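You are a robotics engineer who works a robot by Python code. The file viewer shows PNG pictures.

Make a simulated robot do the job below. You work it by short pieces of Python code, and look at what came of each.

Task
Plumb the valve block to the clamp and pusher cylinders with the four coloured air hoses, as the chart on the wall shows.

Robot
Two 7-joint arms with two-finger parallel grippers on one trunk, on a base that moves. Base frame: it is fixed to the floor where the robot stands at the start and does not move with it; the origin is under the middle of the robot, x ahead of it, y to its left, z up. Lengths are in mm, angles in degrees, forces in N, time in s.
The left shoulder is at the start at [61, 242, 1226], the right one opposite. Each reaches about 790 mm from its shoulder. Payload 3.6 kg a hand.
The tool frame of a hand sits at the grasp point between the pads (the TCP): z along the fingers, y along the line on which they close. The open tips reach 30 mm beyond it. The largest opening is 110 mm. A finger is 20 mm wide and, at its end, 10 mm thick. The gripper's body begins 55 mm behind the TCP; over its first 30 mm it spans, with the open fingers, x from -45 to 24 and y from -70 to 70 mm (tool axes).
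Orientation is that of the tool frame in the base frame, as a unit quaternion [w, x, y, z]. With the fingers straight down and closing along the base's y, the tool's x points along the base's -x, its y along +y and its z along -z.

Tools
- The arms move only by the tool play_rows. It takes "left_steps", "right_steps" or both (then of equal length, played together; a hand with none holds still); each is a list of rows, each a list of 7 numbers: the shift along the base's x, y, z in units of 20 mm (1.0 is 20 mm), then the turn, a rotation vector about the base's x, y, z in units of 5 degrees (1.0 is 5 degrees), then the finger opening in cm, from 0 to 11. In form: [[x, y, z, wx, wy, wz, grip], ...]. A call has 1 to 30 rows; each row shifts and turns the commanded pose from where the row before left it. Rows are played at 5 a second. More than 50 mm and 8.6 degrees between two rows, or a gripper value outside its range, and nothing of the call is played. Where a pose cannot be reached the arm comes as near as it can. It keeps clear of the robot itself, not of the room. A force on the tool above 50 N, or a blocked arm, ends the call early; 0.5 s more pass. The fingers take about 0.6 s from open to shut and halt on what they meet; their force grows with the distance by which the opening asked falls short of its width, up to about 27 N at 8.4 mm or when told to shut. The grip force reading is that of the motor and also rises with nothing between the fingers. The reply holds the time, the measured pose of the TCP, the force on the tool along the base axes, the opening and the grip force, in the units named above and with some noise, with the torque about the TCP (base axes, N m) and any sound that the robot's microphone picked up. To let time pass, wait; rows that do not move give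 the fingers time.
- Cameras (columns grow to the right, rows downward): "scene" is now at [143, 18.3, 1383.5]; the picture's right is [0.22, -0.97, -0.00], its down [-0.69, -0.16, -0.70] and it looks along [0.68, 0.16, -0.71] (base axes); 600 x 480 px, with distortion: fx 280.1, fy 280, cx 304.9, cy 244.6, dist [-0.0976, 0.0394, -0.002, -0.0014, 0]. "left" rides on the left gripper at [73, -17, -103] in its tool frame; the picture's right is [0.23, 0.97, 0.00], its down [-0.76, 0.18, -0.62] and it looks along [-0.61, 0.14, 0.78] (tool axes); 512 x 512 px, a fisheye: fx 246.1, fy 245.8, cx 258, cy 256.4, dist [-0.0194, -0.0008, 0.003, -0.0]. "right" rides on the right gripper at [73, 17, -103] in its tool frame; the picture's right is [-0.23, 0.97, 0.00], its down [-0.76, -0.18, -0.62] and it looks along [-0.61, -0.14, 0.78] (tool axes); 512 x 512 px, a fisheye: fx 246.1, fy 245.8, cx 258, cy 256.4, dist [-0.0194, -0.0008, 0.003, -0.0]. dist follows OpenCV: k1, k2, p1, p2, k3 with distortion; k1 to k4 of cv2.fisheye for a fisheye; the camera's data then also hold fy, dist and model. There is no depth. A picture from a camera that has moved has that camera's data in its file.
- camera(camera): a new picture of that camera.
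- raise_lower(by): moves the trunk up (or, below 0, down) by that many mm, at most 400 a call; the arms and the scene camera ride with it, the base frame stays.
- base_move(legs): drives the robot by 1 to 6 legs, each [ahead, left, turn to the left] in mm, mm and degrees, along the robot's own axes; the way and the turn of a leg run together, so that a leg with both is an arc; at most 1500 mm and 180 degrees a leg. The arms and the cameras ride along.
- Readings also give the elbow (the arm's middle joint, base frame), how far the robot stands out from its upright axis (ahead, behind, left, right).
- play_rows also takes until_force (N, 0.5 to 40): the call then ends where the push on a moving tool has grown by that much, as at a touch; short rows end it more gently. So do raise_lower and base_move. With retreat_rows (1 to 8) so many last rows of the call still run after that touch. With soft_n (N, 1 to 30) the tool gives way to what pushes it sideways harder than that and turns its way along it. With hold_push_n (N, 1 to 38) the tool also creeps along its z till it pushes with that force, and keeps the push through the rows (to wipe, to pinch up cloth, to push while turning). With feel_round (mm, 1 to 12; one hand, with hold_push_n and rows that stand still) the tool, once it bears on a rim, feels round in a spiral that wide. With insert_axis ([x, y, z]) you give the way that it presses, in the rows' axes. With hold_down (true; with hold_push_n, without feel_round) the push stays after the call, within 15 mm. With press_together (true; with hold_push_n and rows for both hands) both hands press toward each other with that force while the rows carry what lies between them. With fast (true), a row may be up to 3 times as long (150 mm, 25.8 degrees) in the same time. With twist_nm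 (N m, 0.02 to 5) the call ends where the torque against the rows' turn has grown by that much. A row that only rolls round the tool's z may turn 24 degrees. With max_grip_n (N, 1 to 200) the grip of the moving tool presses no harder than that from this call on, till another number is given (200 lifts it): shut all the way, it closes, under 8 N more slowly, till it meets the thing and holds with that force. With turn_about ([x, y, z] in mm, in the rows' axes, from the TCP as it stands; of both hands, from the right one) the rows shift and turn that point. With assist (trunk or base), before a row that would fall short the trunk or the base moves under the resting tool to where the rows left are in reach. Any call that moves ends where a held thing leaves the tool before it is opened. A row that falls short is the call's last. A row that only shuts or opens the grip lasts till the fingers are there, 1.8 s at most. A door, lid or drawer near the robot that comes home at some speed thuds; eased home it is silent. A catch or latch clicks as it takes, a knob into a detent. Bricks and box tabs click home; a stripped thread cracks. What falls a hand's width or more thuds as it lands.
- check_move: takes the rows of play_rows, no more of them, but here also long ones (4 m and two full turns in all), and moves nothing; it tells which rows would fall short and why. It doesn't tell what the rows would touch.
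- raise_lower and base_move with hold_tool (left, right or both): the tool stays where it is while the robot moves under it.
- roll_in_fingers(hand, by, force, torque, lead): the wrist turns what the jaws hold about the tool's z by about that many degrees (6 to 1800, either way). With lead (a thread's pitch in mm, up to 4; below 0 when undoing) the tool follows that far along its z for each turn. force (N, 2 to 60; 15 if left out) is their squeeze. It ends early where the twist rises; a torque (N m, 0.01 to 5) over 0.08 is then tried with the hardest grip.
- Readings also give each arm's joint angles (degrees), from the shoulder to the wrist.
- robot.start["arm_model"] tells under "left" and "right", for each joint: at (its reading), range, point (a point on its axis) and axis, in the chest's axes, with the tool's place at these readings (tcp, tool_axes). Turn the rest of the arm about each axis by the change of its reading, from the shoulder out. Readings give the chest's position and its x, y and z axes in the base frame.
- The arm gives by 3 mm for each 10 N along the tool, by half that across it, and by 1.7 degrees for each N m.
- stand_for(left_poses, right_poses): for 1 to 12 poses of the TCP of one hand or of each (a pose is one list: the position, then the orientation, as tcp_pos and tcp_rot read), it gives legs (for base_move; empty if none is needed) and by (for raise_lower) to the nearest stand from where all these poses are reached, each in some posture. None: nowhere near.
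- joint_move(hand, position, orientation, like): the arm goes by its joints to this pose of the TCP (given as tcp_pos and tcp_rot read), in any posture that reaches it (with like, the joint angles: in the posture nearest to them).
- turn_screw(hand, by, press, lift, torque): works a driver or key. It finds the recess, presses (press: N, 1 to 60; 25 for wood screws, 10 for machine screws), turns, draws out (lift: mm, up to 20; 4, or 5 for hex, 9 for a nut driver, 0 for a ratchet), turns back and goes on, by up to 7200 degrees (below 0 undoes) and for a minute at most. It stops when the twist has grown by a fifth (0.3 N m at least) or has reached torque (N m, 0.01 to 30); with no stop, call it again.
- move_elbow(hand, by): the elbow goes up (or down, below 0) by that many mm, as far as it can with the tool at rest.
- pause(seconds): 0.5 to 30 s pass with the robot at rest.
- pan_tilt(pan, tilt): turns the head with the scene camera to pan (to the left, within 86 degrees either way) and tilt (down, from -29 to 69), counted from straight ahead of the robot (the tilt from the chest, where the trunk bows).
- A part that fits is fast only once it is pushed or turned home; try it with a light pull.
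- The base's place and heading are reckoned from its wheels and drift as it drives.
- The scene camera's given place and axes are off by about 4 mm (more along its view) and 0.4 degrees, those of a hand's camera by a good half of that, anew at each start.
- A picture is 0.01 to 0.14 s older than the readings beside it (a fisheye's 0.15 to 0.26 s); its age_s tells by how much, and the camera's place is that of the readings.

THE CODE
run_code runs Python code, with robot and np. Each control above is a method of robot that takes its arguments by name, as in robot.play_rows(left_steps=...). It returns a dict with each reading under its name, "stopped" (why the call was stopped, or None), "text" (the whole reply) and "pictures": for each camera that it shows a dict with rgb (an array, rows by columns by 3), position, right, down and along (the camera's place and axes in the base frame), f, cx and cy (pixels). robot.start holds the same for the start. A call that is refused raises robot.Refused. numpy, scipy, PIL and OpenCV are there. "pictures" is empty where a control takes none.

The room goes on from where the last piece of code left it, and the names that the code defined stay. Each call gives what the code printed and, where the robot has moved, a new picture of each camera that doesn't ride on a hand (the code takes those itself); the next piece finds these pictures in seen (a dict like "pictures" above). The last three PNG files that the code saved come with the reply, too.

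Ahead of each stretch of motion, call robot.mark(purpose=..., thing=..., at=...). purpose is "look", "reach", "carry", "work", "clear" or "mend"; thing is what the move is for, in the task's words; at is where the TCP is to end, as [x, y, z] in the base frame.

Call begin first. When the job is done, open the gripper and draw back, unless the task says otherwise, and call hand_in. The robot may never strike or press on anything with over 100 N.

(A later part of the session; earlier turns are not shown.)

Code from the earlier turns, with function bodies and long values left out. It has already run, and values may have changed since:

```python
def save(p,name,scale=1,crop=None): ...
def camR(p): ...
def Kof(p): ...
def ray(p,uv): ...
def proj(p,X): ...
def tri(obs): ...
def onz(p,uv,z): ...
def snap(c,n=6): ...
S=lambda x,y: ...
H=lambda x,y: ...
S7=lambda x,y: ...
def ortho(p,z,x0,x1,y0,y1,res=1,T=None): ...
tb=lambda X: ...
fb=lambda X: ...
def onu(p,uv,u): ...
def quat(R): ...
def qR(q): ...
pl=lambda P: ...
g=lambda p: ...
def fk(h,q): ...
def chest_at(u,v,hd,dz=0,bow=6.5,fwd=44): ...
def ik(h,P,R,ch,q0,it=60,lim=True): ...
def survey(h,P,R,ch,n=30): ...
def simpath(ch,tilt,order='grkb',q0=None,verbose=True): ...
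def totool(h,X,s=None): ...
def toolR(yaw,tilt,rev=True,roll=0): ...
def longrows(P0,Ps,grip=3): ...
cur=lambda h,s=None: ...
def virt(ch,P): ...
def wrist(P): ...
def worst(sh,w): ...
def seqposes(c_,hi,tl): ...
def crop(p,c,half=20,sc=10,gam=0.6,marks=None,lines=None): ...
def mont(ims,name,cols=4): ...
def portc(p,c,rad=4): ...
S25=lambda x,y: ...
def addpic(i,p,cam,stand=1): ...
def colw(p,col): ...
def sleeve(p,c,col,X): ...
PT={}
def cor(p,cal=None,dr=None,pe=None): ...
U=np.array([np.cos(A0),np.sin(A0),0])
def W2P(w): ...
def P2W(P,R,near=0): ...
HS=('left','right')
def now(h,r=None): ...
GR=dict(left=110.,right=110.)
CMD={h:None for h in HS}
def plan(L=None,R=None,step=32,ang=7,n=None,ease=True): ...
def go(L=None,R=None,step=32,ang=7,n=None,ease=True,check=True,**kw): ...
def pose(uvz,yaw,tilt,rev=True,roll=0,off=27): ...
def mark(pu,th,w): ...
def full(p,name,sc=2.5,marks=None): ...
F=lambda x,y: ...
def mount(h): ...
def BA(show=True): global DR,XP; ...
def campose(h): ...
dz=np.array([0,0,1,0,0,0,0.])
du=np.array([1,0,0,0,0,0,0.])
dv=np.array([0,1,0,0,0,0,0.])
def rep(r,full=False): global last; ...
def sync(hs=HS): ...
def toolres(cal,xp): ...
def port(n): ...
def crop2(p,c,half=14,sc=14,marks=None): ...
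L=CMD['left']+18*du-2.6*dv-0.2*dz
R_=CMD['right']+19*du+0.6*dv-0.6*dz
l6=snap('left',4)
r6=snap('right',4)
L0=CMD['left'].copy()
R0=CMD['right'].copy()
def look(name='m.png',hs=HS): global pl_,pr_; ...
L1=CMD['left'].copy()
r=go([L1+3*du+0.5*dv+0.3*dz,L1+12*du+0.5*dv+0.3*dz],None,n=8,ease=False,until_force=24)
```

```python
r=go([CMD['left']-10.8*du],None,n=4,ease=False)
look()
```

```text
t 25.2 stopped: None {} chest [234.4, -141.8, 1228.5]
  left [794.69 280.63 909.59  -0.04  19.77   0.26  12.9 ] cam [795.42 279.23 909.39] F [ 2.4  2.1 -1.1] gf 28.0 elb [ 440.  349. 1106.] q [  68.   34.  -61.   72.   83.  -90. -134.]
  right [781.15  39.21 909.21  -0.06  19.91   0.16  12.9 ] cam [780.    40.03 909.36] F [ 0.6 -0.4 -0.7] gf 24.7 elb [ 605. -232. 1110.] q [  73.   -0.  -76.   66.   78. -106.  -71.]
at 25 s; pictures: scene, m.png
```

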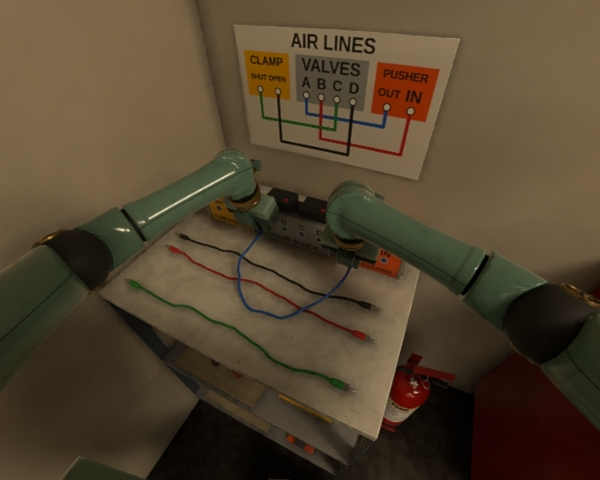

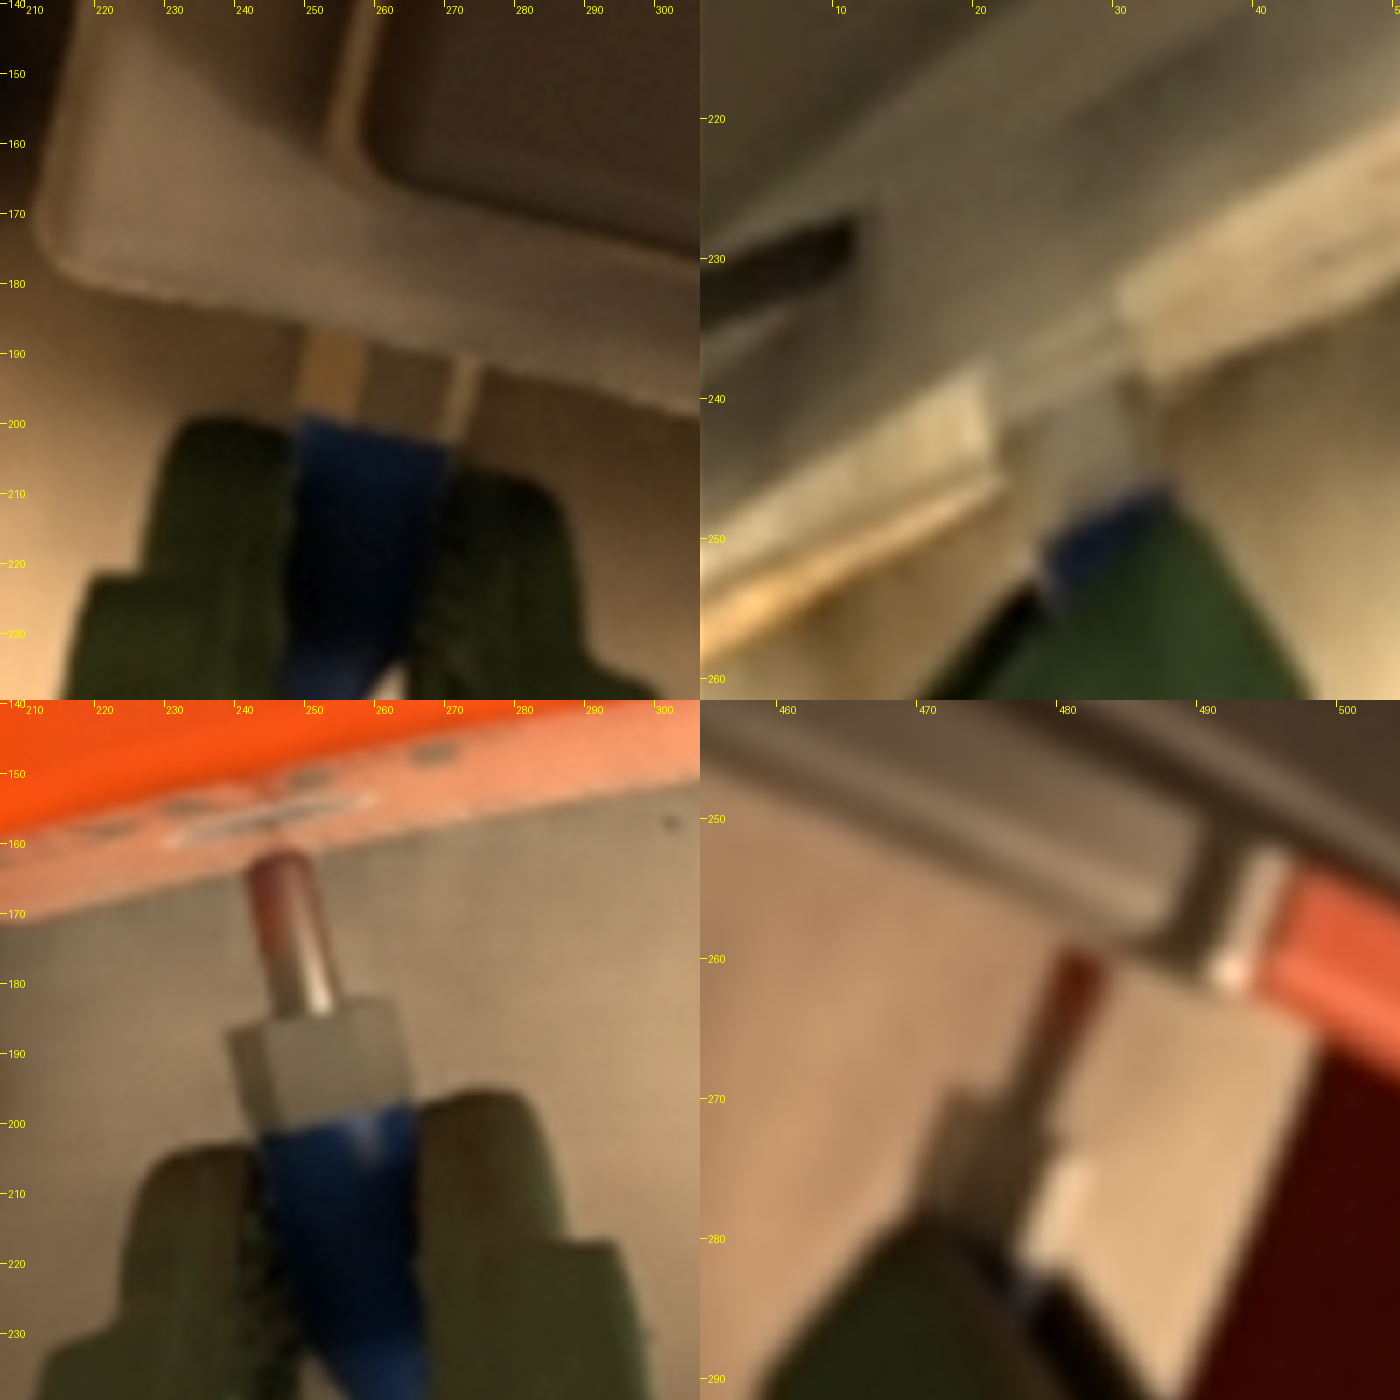

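```python
mark('work','blue air hose',R0+17*du)
r=go(None,[R0+24*du],n=10,ease=False,until_force=22)
look()
```

```text
t 27.5 stopped: None {'heard': 'snap'} chest [231.7, -140.8, 1228.8]
  left [794.97 279.08 908.75  -0.17  20.13   0.21  12.9 ] cam [793.98 279.03 909.38] F [10.2  2.6 -4.5] gf 26.7 elb [ 436.  349. 1108.] q [  68.   33.  -61.   72.   83.  -89. -134.]
  right [795.61  39.63 909.59  -0.31  19.11   0.    12.9 ] cam [796.11  40.25 910.41] F [-18.5  -6.2   3.3] gf 24.6 elb [ 603. -224. 1118.] q [  74.   -2.  -75.   60.   77. -103.  -77.]
at 28 s; pictures: scene, m.png
```

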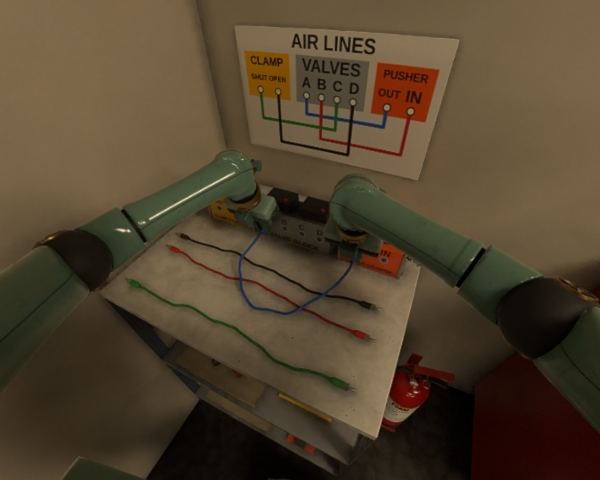

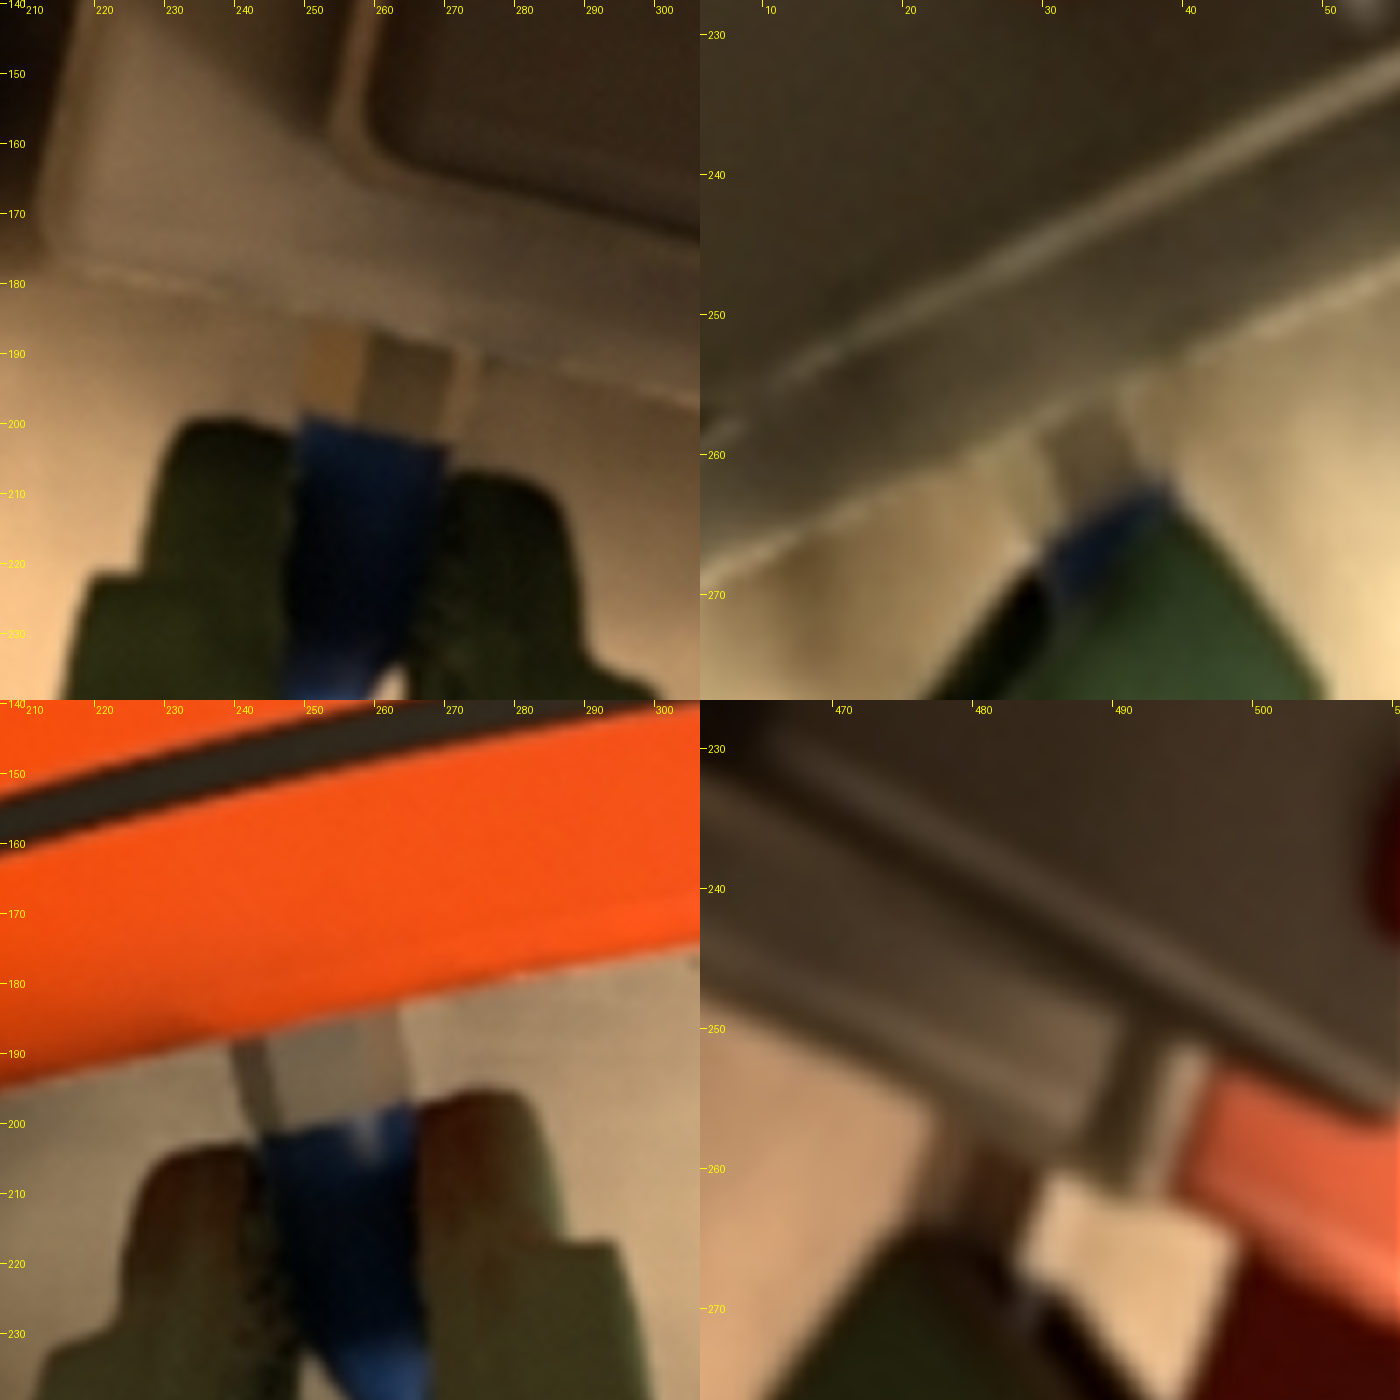

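```python
r=go(None,[CMD['right']-11*du-0.5*dv],n=4,ease=False)
look()
```

```text
t 28.5 stopped: None {} chest [235.3, -141.4, 1228.5]
  left [795.   279.14 908.93  -0.19  20.03   0.08  12.9 ] cam [794.54 280.03 909.54] F [ 0.2 -0.7  0.7] gf 27.0 elb [ 436.  350. 1107.] q [  68.   34.  -61.   72.   83.  -89. -134.]
  right [795.87  39.04 909.37  -0.04  20.24   0.31  12.9 ] cam [795.7   40.36 909.21] F [8.5 0.5 1.4] gf 25.5 elb [ 607. -227. 1116.] q [  74.   -1.  -75.   62.   76. -104.  -75.]
at 29 s; pictures: scene, m.png
```

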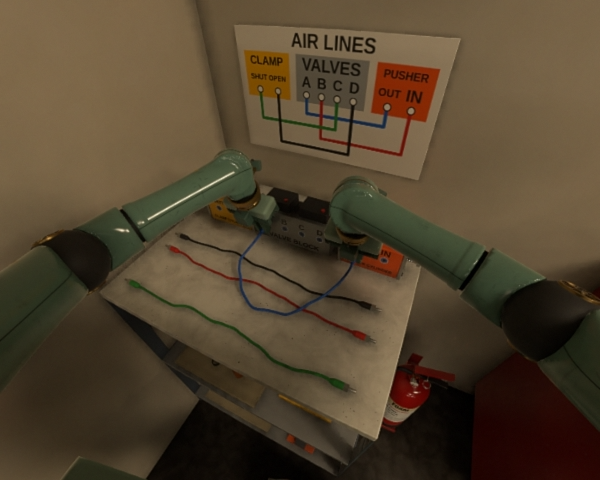

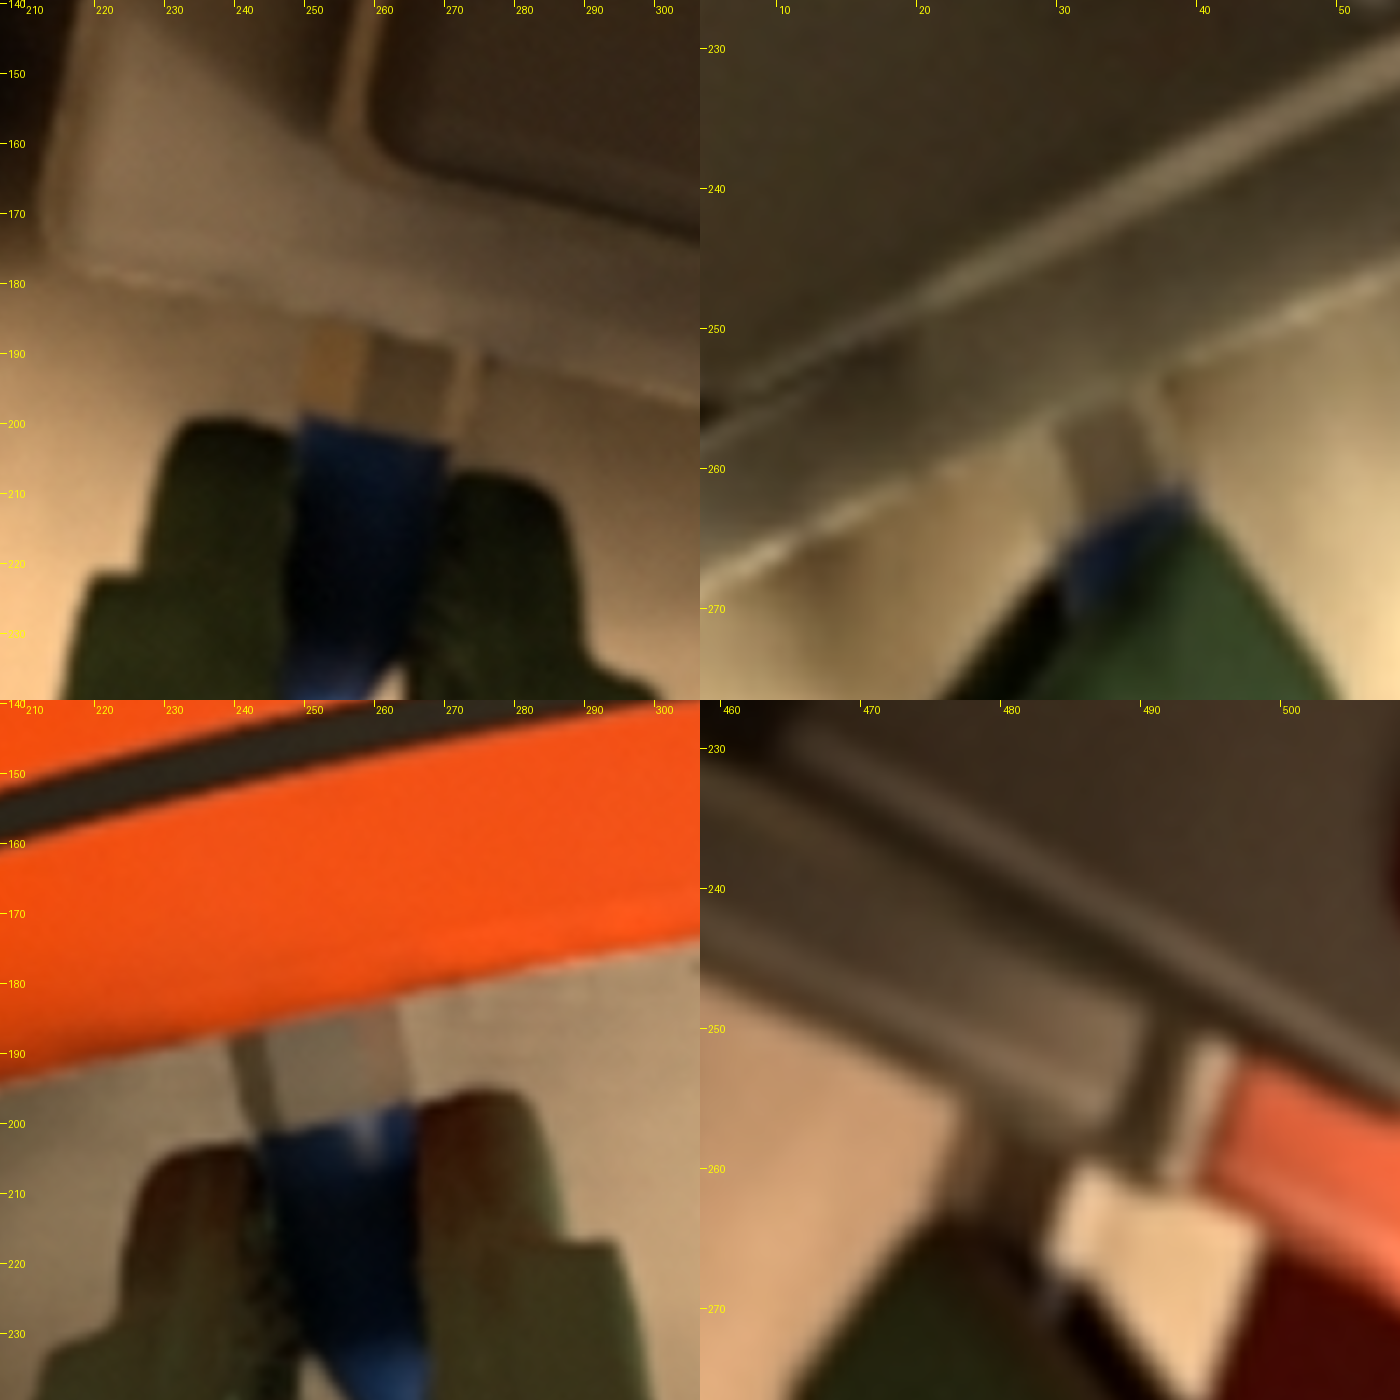

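```python
def release(thing,w=28,up=32):
    L=CMD['left']+up*dz-10*du;R_=CMD['right']+up*dz-10*du
    for x in (L,R_): x[6]=w;x[1]-=up*np.tan(np.radians(x[5]))
    mark('clear',thing,L)
    GR.update(left=float(w),right=float(w));rows,end=plan([L],[R_],n=3,ease=False)
    rows={k:[[0,0,0,0,0,0,w/10]]+v for k,v in rows.items()}
    r=robot.play_rows(**rows);CMD.update(end);rep(r);assert not r['stopped']
def grasp_at(c_,z=866.8):
    a=tb(PT[c_+'L']);b=tb(PT[c_+'R']);return np.array([a[0],a[1]+1.5,z,90,20,0,28]),np.array([b[0],b[1]-2,z,-90,20,0,28])
release('blue air hose')
gl,gr=grasp_at('g')
mark('reach','green air hose',gl)
go([[680,385,962,42,20,0,28],gl+62*dz+14*du-8*dv,gl+22*dz],[[680,5,962,-42,20,0,28],gr+62*dz+14*du+3*dv,gr+22*dz],step=36)
l7=snap('left');r7=snap('right');addpic('l7',l7,'left');addpic('r7',r7,'right')
def pre(pl,pr,gl,gr):
    ims=[]
    for p,w in ((pl,gl),(pr,gr)):
        d=np.array([np.cos(np.radians(w[3])),np.sin(np.radians(w[3])),0]);c_=np.r_[w[:2],866.8]
        ims.append(crop2(p,(257,205),60,7,[proj(cor(p),fb(c_+k*d)) for k in (-9,0,11,34)]))
    mont(ims,'m.png')
pre(l7,r7,gl,gr)
```

```text
t 30.4 stopped: None {} chest [234.2, -141.6, 1228.7]
  left [782.75 279.9  942.16  -0.12  19.59  -0.21  27.6 ] cam [782.23 277.99 941.5 ] F [ 0.1 -0.2 -0.9] gf 0.0 elb [ 433.  364. 1120.] q [  70.   36.  -60.   78.   88.  -95. -129.]
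  right [781.23  40.67 941.12   0.01  19.94  -0.08  27.8 ] cam [780.59  41.27 941.51] F [ 0.1 -0.6 -0.1] gf 0.1 elb [ 611. -232. 1125.] q [  76.   -0.  -74.   68.   82. -111.  -69.]
t 34.5 stopped: None {} chest [233.9, -141.4, 1229.1]
  left [536.58 488.53 888.53  89.64  20.6   -0.28  27.6 ] cam [535.68 487.21 887.54] F [-0.2  0.6 -0.1] gf 0.0 elb [ 257.  455. 1168.] q [ 56.  74. -67. 102.  87. -99. -41.]
  right [533.19 -22.28 887.5  -89.81  19.85   0.36  27.8 ] cam [534.66 -22.22 889.61] F [ 0.2  0.2 -0.5] gf 0.1 elb [ 616. -217. 1163.] q [  86.   -3. -105.   96.  125. -117.   62.]
at 34 s; pictures: scene, m.png
```

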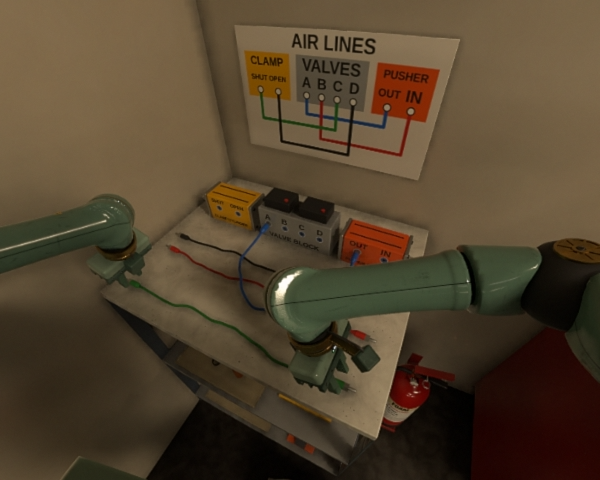

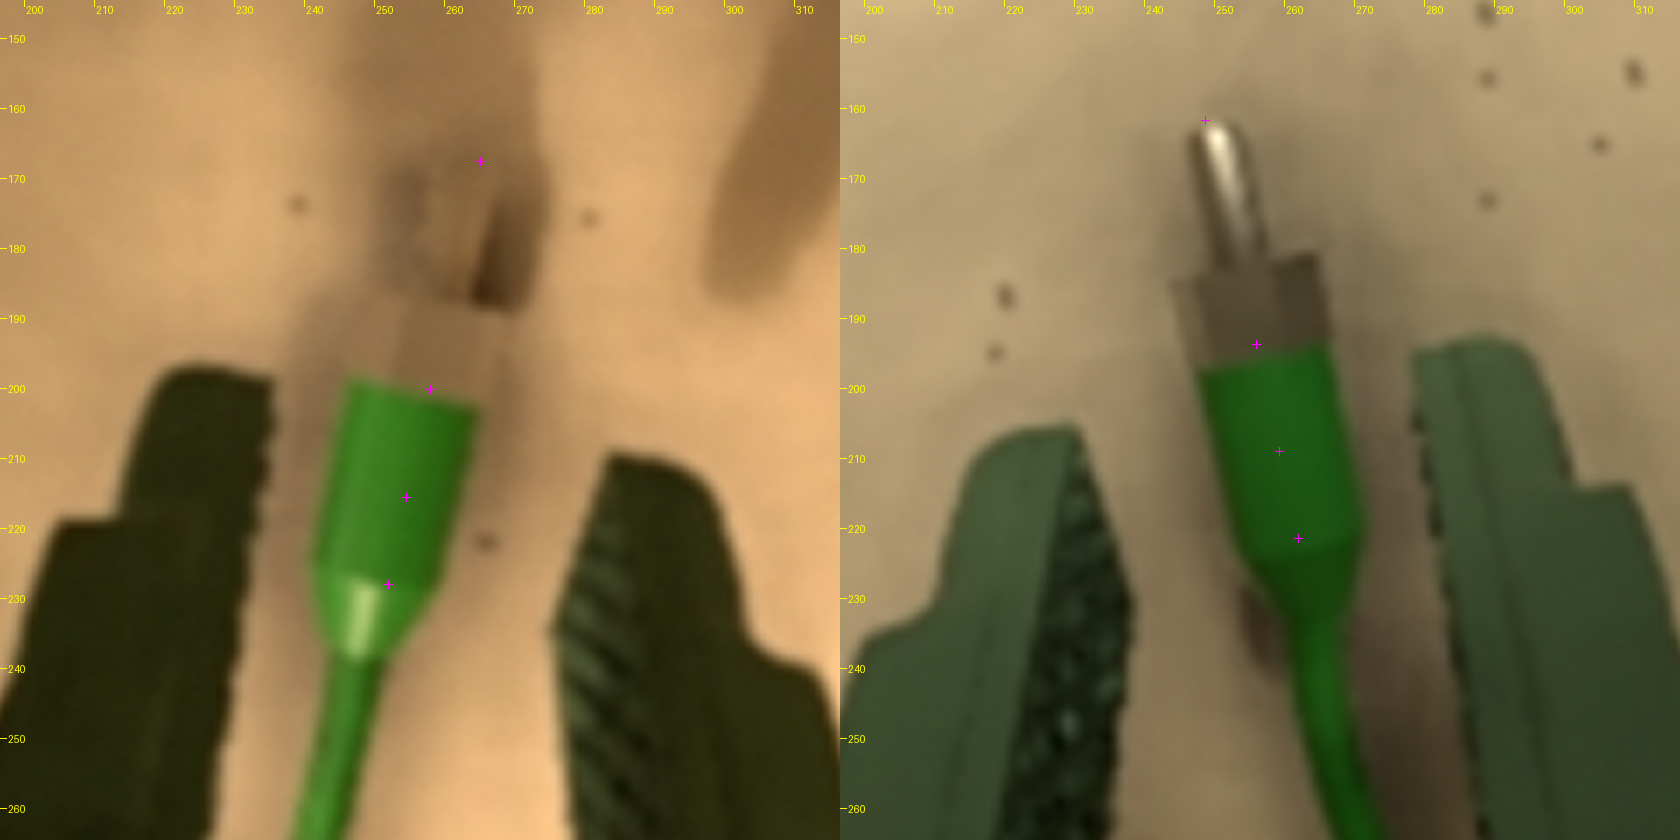

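```python
def grab(gl,gr):
    rows,end=plan([gl],[gr],n=4)
    rows={k:v+[[0,0,0,0,0,0,0]] for k,v in rows.items()}
    r=robot.play_rows(**rows);CMD.update(end);GR.update(left=0.,right=0.);rep(r)
    for h in HS: CMD[h][6]=0
    assert not r['stopped']
    global pl_,pr_
    pl_=snap('left',4);pr_=snap('right',4);pl_.update(cam='left');pr_.update(cam='right')
    mont([crop2(pl_,(257,205),60,7),crop2(pr_,(257,205),60,7)],'m.png')
grab(gl-1.2*du-0.8*dv+0.6*dz,gr-0.4*du+0.5*dv+0.3*dz)
```

```text
t 36.1 stopped: None {} chest [234.0, -141.4, 1229.1]
  left [534.26 486.11 868.2   89.59  20.41  -0.13  12.7 ] cam [534.39 486.25 866.07] F [ 0.2  0.9 -0.6] gf 27.0 elb [ 261.  454. 1160.] q [ 54.  73. -67. 100.  84. -96. -42.]
  right [533.18 -21.77 866.5  -89.81  19.85   0.36  12.9 ] cam [534.71 -22.31 868.59] F [-0.3  0.8  0.8] gf 26.9 elb [ 611. -216. 1147.] q [  83.   -3. -106.   94.  121. -116.   60.]
at 36 s; pictures: scene, m.png
```

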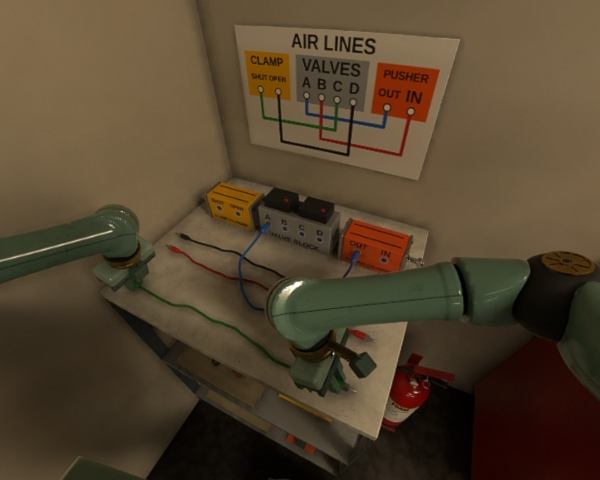

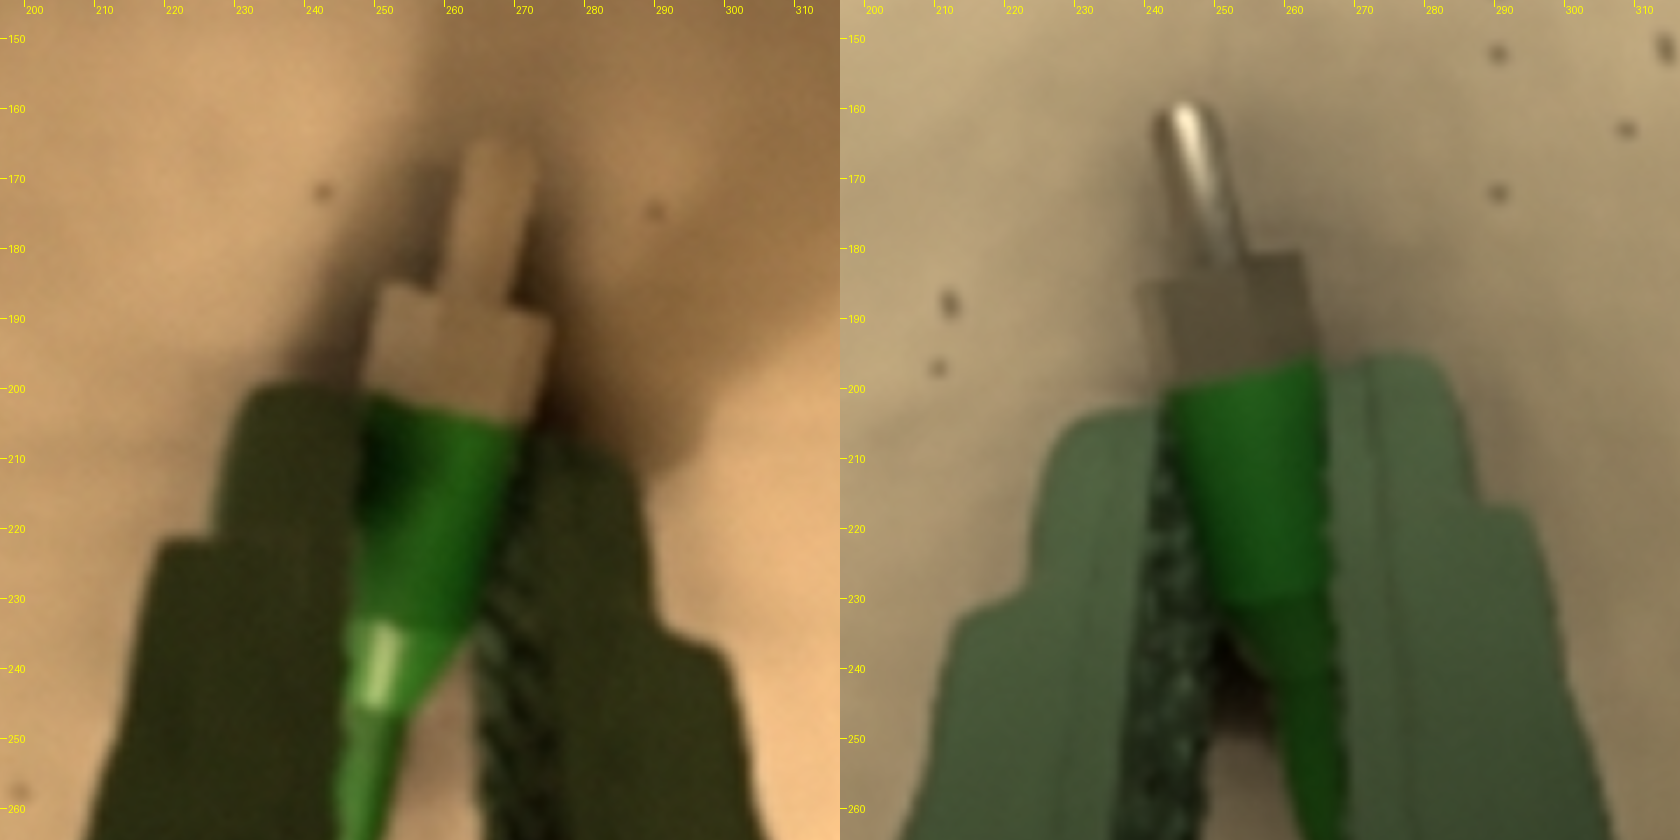

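```python
vL,vR=port('SHUT')[1]-0.8,port('C')[1]+0.6
Lw=[[545,480,965,86,20,0,0],[665,460,990,45,20,4,0],[752,vL,935,4,20,8,0],[768,vL,910,0,20,8,0]]
Rw=[[545,-15,965,-86,20,0,0],[665,90,990,-45,20,6,0],[752,vR-4,935,-4,20,12,0],[768,vR,909.6,0,20,12,0]]
rows,_=plan(Lw+[np.array(Lw[-1])+38*du],Rw+[np.array(Rw[-1])+38*du],step=36);print(len(rows['left_steps']));c_=robot.check_move(**rows)['text'];print(c_)
ch=(np.array(last['chest position']),np.array(last['chest axes']).T)
for h,w,s_ in(('left',Lw[-1],1),('right',Rw[-1],-1)): print(worst(tb(ch[0]+ch[1]@[19.4,241.7*s_,0]),wrist(W2P(np.array(w)+38*du))))
assert 'every row' in c_
mark('carry','green air hose',np.array(Lw[-1])+28*du)
go(Lw,Rw,step=34)
def aim(nl,nr,tag):
    global pl_,pr_
    pl_=snap('left');pr_=snap('right');addpic('l'+tag,pl_,'left');addpic('r'+tag,pr_,'right');ims=[]
    for p,q,h,n in ((pl_,pr_,'left',nl),(pr_,pl_,'right',nr)):
        w=campose(h);X=fb(w[:3]+[34.5,0,0])
        ims+=[crop2(p,(270 if h=='left' else 245,162),32,12,[proj(cor(p),PT[n])]),crop2(q,np.clip(proj(cor(q),X-8*U),20,490),24,16,[proj(cor(q),X)])]
    mont(ims,'m.png',2)
aim('SHUT','C','8')
```

```text
21
right hand would fall short: row 19, 20, 21 (row 19: joint 2 at its end (1 is at the shoulder); short by 21.0 mm and 2.0 degrees; the last pose is in reach with the trunk moved by -100.0 mm; with assist the robot looks for a place from which the rows are in reach)
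(np.float64(577.8159608847568), np.float64(362.772935208228))
(np.float64(625.9363583140441), np.float64(-81.87620170441963))
Traceback (most recent call last):
  File "code36", line 8, in <module>
    assert 'every row' in c_
           ^^^^^^^^^^^^^^^^^
AssertionError
at 36 s; pictures: scene
```

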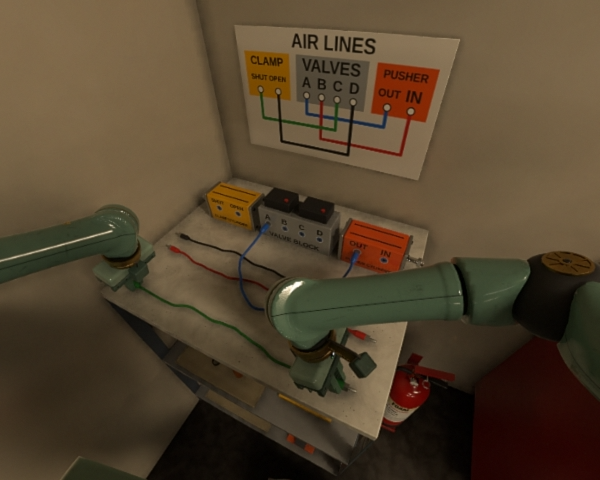

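```python
def aim(nl,nr,tag):
    global pl_,pr_
    pl_=snap('left');pr_=snap('right');addpic('l'+tag,pl_,'left');addpic('r'+tag,pr_,'right');ims=[]
    for p,q,h,n in ((pl_,pr_,'left',nl),(pr_,pl_,'right',nr)):
        w=campose(h);X=fb(w[:3]+[34.5,0,0])
        ims+=[crop2(p,(270 if h=='left' else 245,162),32,12,[proj(cor(p),PT[n])]),crop2(q,np.clip(proj(cor(q),X-8*U),20,490),24,16,[proj(cor(q),X)])]
    mont(ims,'m.png',2)
Lw=[[545,480,965,86,20,0,0],[665,460,990,45,20,5,0],[752,vL,935,4,20,10,0],[768,vL,910,0,20,10,0]]
Rw=[[545,-15,965,-86,20,0,0],[665,90,990,-45,20,12,0],[752,vR-6,935,-4,20,30,0],[768,vR,909.8,0,20,30,0]]
rows,_=plan(Lw+[np.array(Lw[-1])+38*du],Rw+[np.array(Rw[-1])+38*du],step=36);c_=robot.check_move(**rows)['text'];print(c_)
for h,w,s_ in(('left',Lw[-1],1),('right',Rw[-1],-1)): print(worst(tb(ch[0]+ch[1]@[19.4,241.7*s_,0]),wrist(W2P(np.array(w)+38*du))))
assert 'every row' in c_
mark('carry','green air hose',np.array(Lw[-1])+28*du)
go(Lw,Rw,step=34)
aim('SHUT','C','8')
```

```text
every row is in reach
(np.float64(574.939781103143), np.float64(363.79495268354174))
(np.float64(588.2728157700287), np.float64(-63.5914560797745))
t 40.7 stopped: None {} chest [234.0, -141.5, 1228.8]
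  left [768.01 438.94 911.05  -0.27  20.35   9.74  12.7 ] cam [767.21 438.1  911.14] F [-0.3  0.  -0.1] gf 26.8 elb [ 401.  385. 1116.] q [  66.   43.  -55.   64.   79.  -85. -154.]
  right [767.49 182.31 909.33  -0.18  20.1   29.96  12.9 ] cam [766.32 184.24 909.89] F [-1.1 -0.3 -0.5] gf 26.6 elb [ 585. -191. 1112.] q [ 73.  -9. -79.  54.  66. -64. -78.]
at 41 s; pictures: scene, m.png
```

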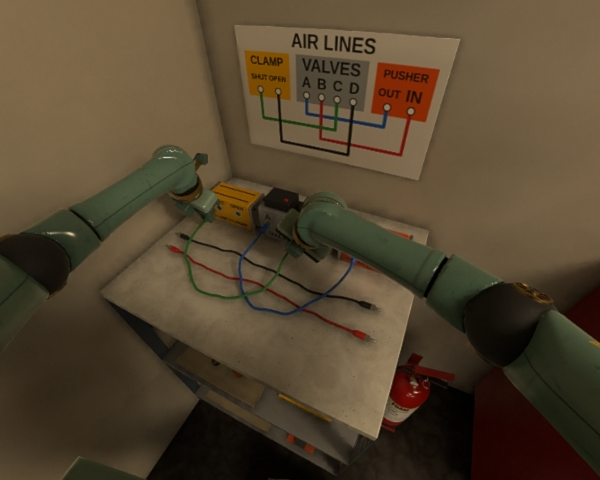

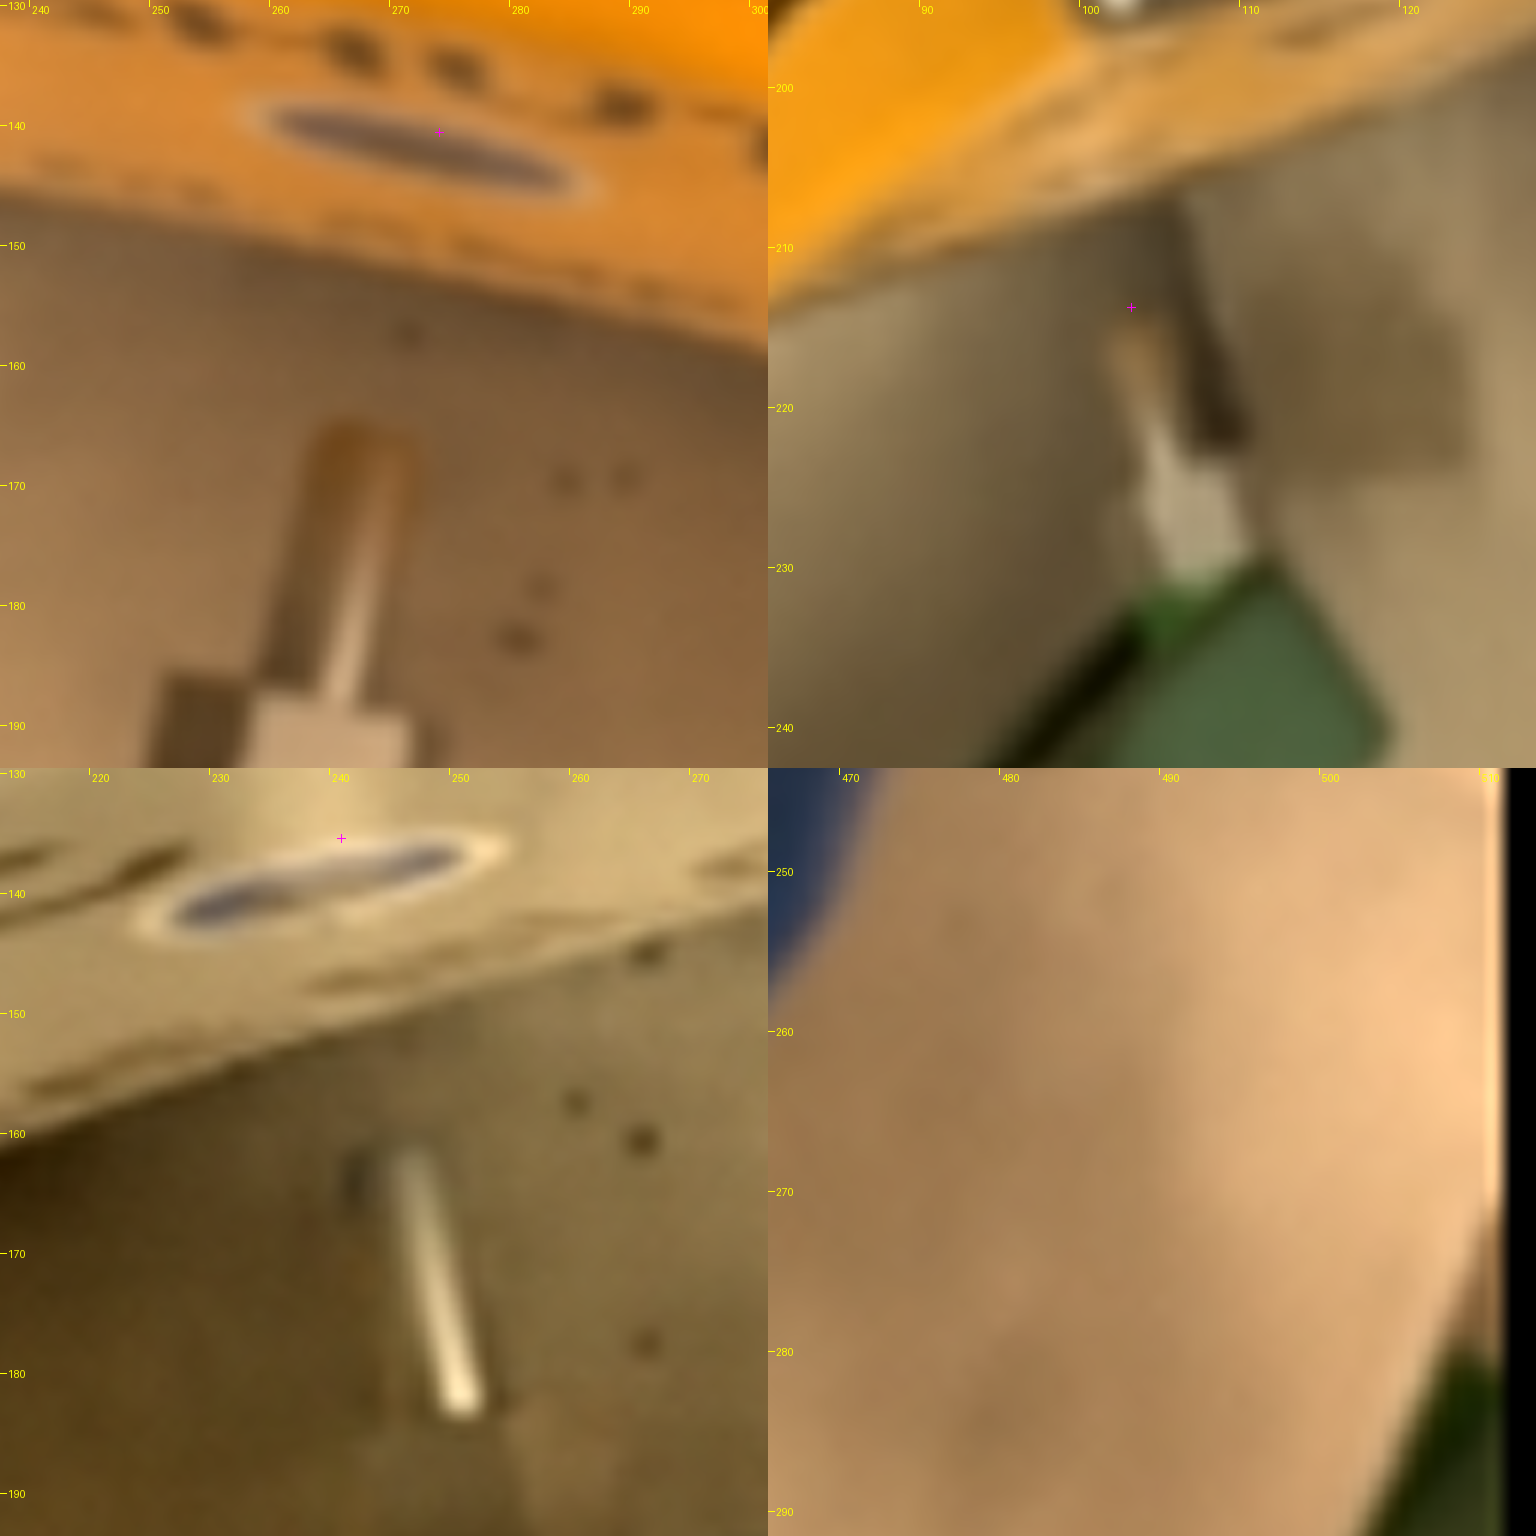

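```python
def offs(p,n,uvp,uvt):
    c_=cor(p);o,d=ray(c_,uvp);nn=d-U*(d@U);nn/=np.linalg.norm(nn)
    f=lambda uv:(lambda o,d:o+d*((PT[n]-o)@nn)/(d@nn))(*ray(c_,uv))
    return tb(f(uvp)-f(uvt))
oL=offs(pl_,'SHUT',(272.5,142.2),(268.2,164.8));oR=offs(pr_,'C',(239.1,139.4),(245.9,160.0));print(oL,oR)
X,e=tri([(cor(pl_),(268.2,164.8)),(cor(pr_),(103.3,214.6))]);print(tb(X),e,port('SHUT'))
full(pr_,'r.png')
```

```text
[14.42  0.51  0.03] [13.39  0.94  0.7 ]
[800.84 438.41 911.3 ] [array([-0.1,  0.5]), array([-0.1, -0.2])] [816.94 438.29 909.08]
at 41 s; pictures: r.png
```

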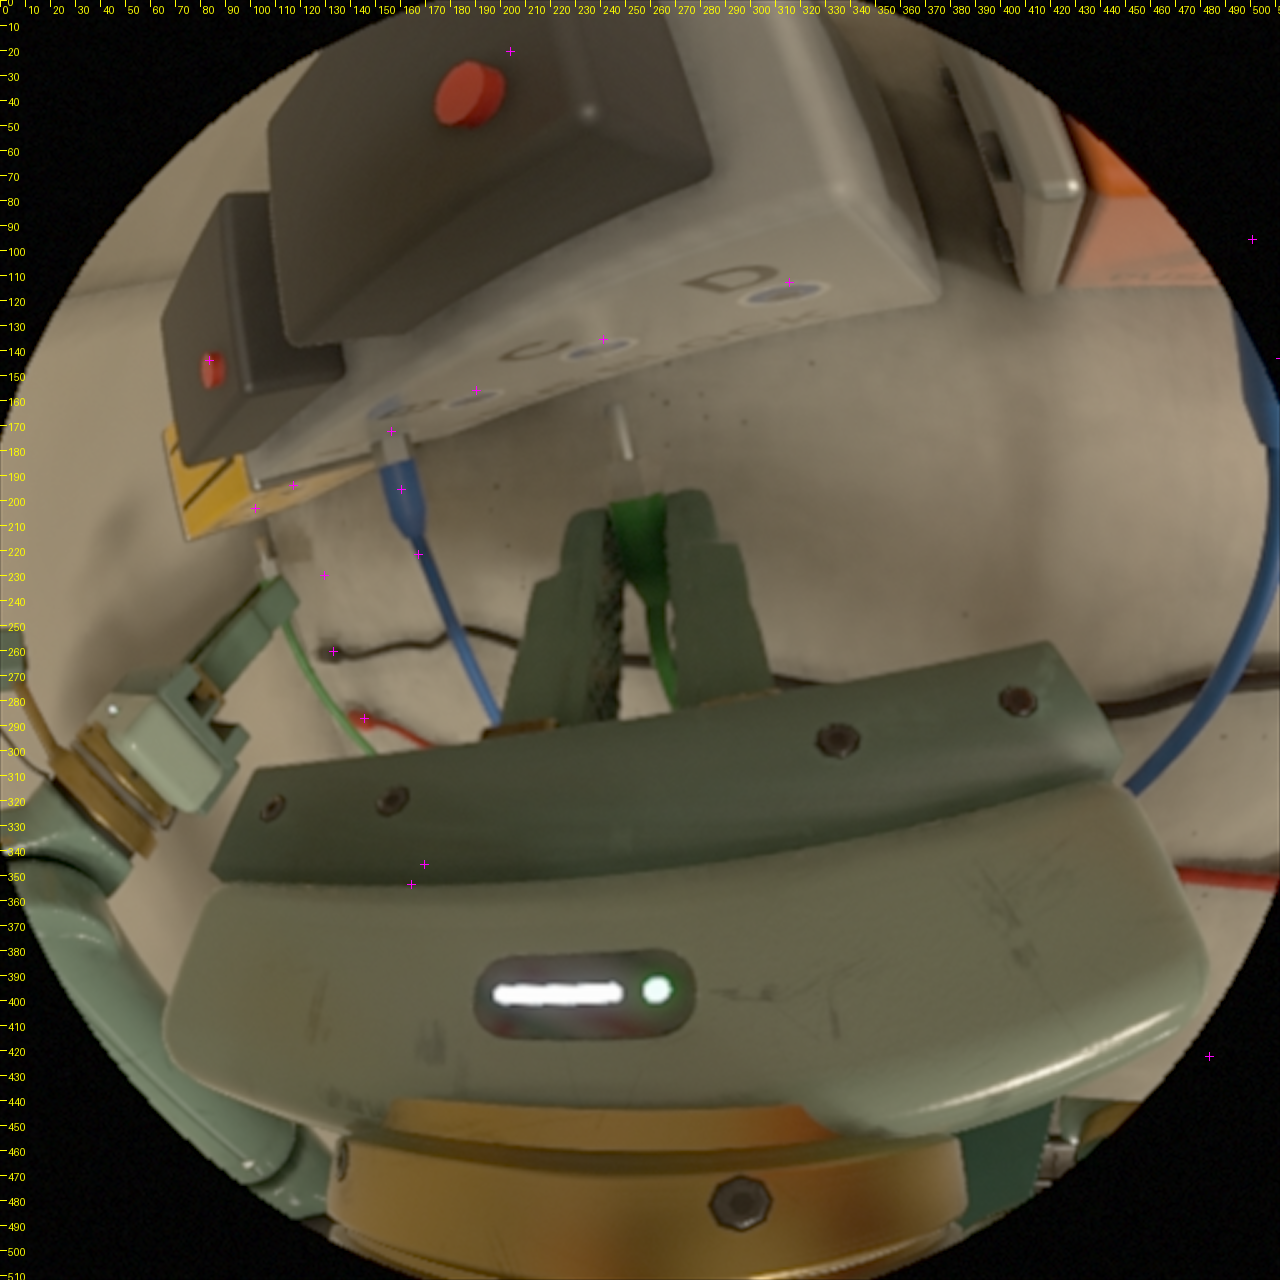

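```python
def pushL(thing,oL,oR):
    global HL,HR
    HL=CMD['left']+np.r_[oL,0,0,0,0]+14.3*du;HR=CMD['right']+np.r_[oR,0,0,0,0]+14.3*du
    mark('work',thing,HL)
    r=go([HL-21*du,HL+7*du],[HR-22*du,HR-17.5*du],n=11,ease=False,until_force=24)
    return r
def pushR(thing):
    go([HL-2.3*du],None,n=3,ease=False)
    mark('work',thing,HR)
    return go(None,[HR+7*du],n=9,ease=False,until_force=24)
def pullR():
    return go(None,[HR-3.6*du],n=3,ease=False)
r=pushL('green air hose',oL+[0,0,-0.4],oR);look()
```

```text
t 44.1 stopped: None {'heard': 'snap'} chest [232.0, -143.0, 1228.8]
  left [798.03 439.18 910.    -0.22  19.41   9.73  12.7 ] cam [796.63 439.15 909.67] F [-17.7  -2.7  -1.1] gf 26.9 elb [ 442.  358. 1127.] q [  71.   35.  -55.   49.   77.  -83. -161.]
  right [776.92 183.46 910.29  -0.13  20.24  30.11  12.9 ] cam [777.66 184.77 910.91] F [-0.5  0.4 -0.1] gf 27.2 elb [ 581. -178. 1117.] q [ 74. -11. -78.  49.  67. -62. -83.]
at 44 s; pictures: scene, m.png
```

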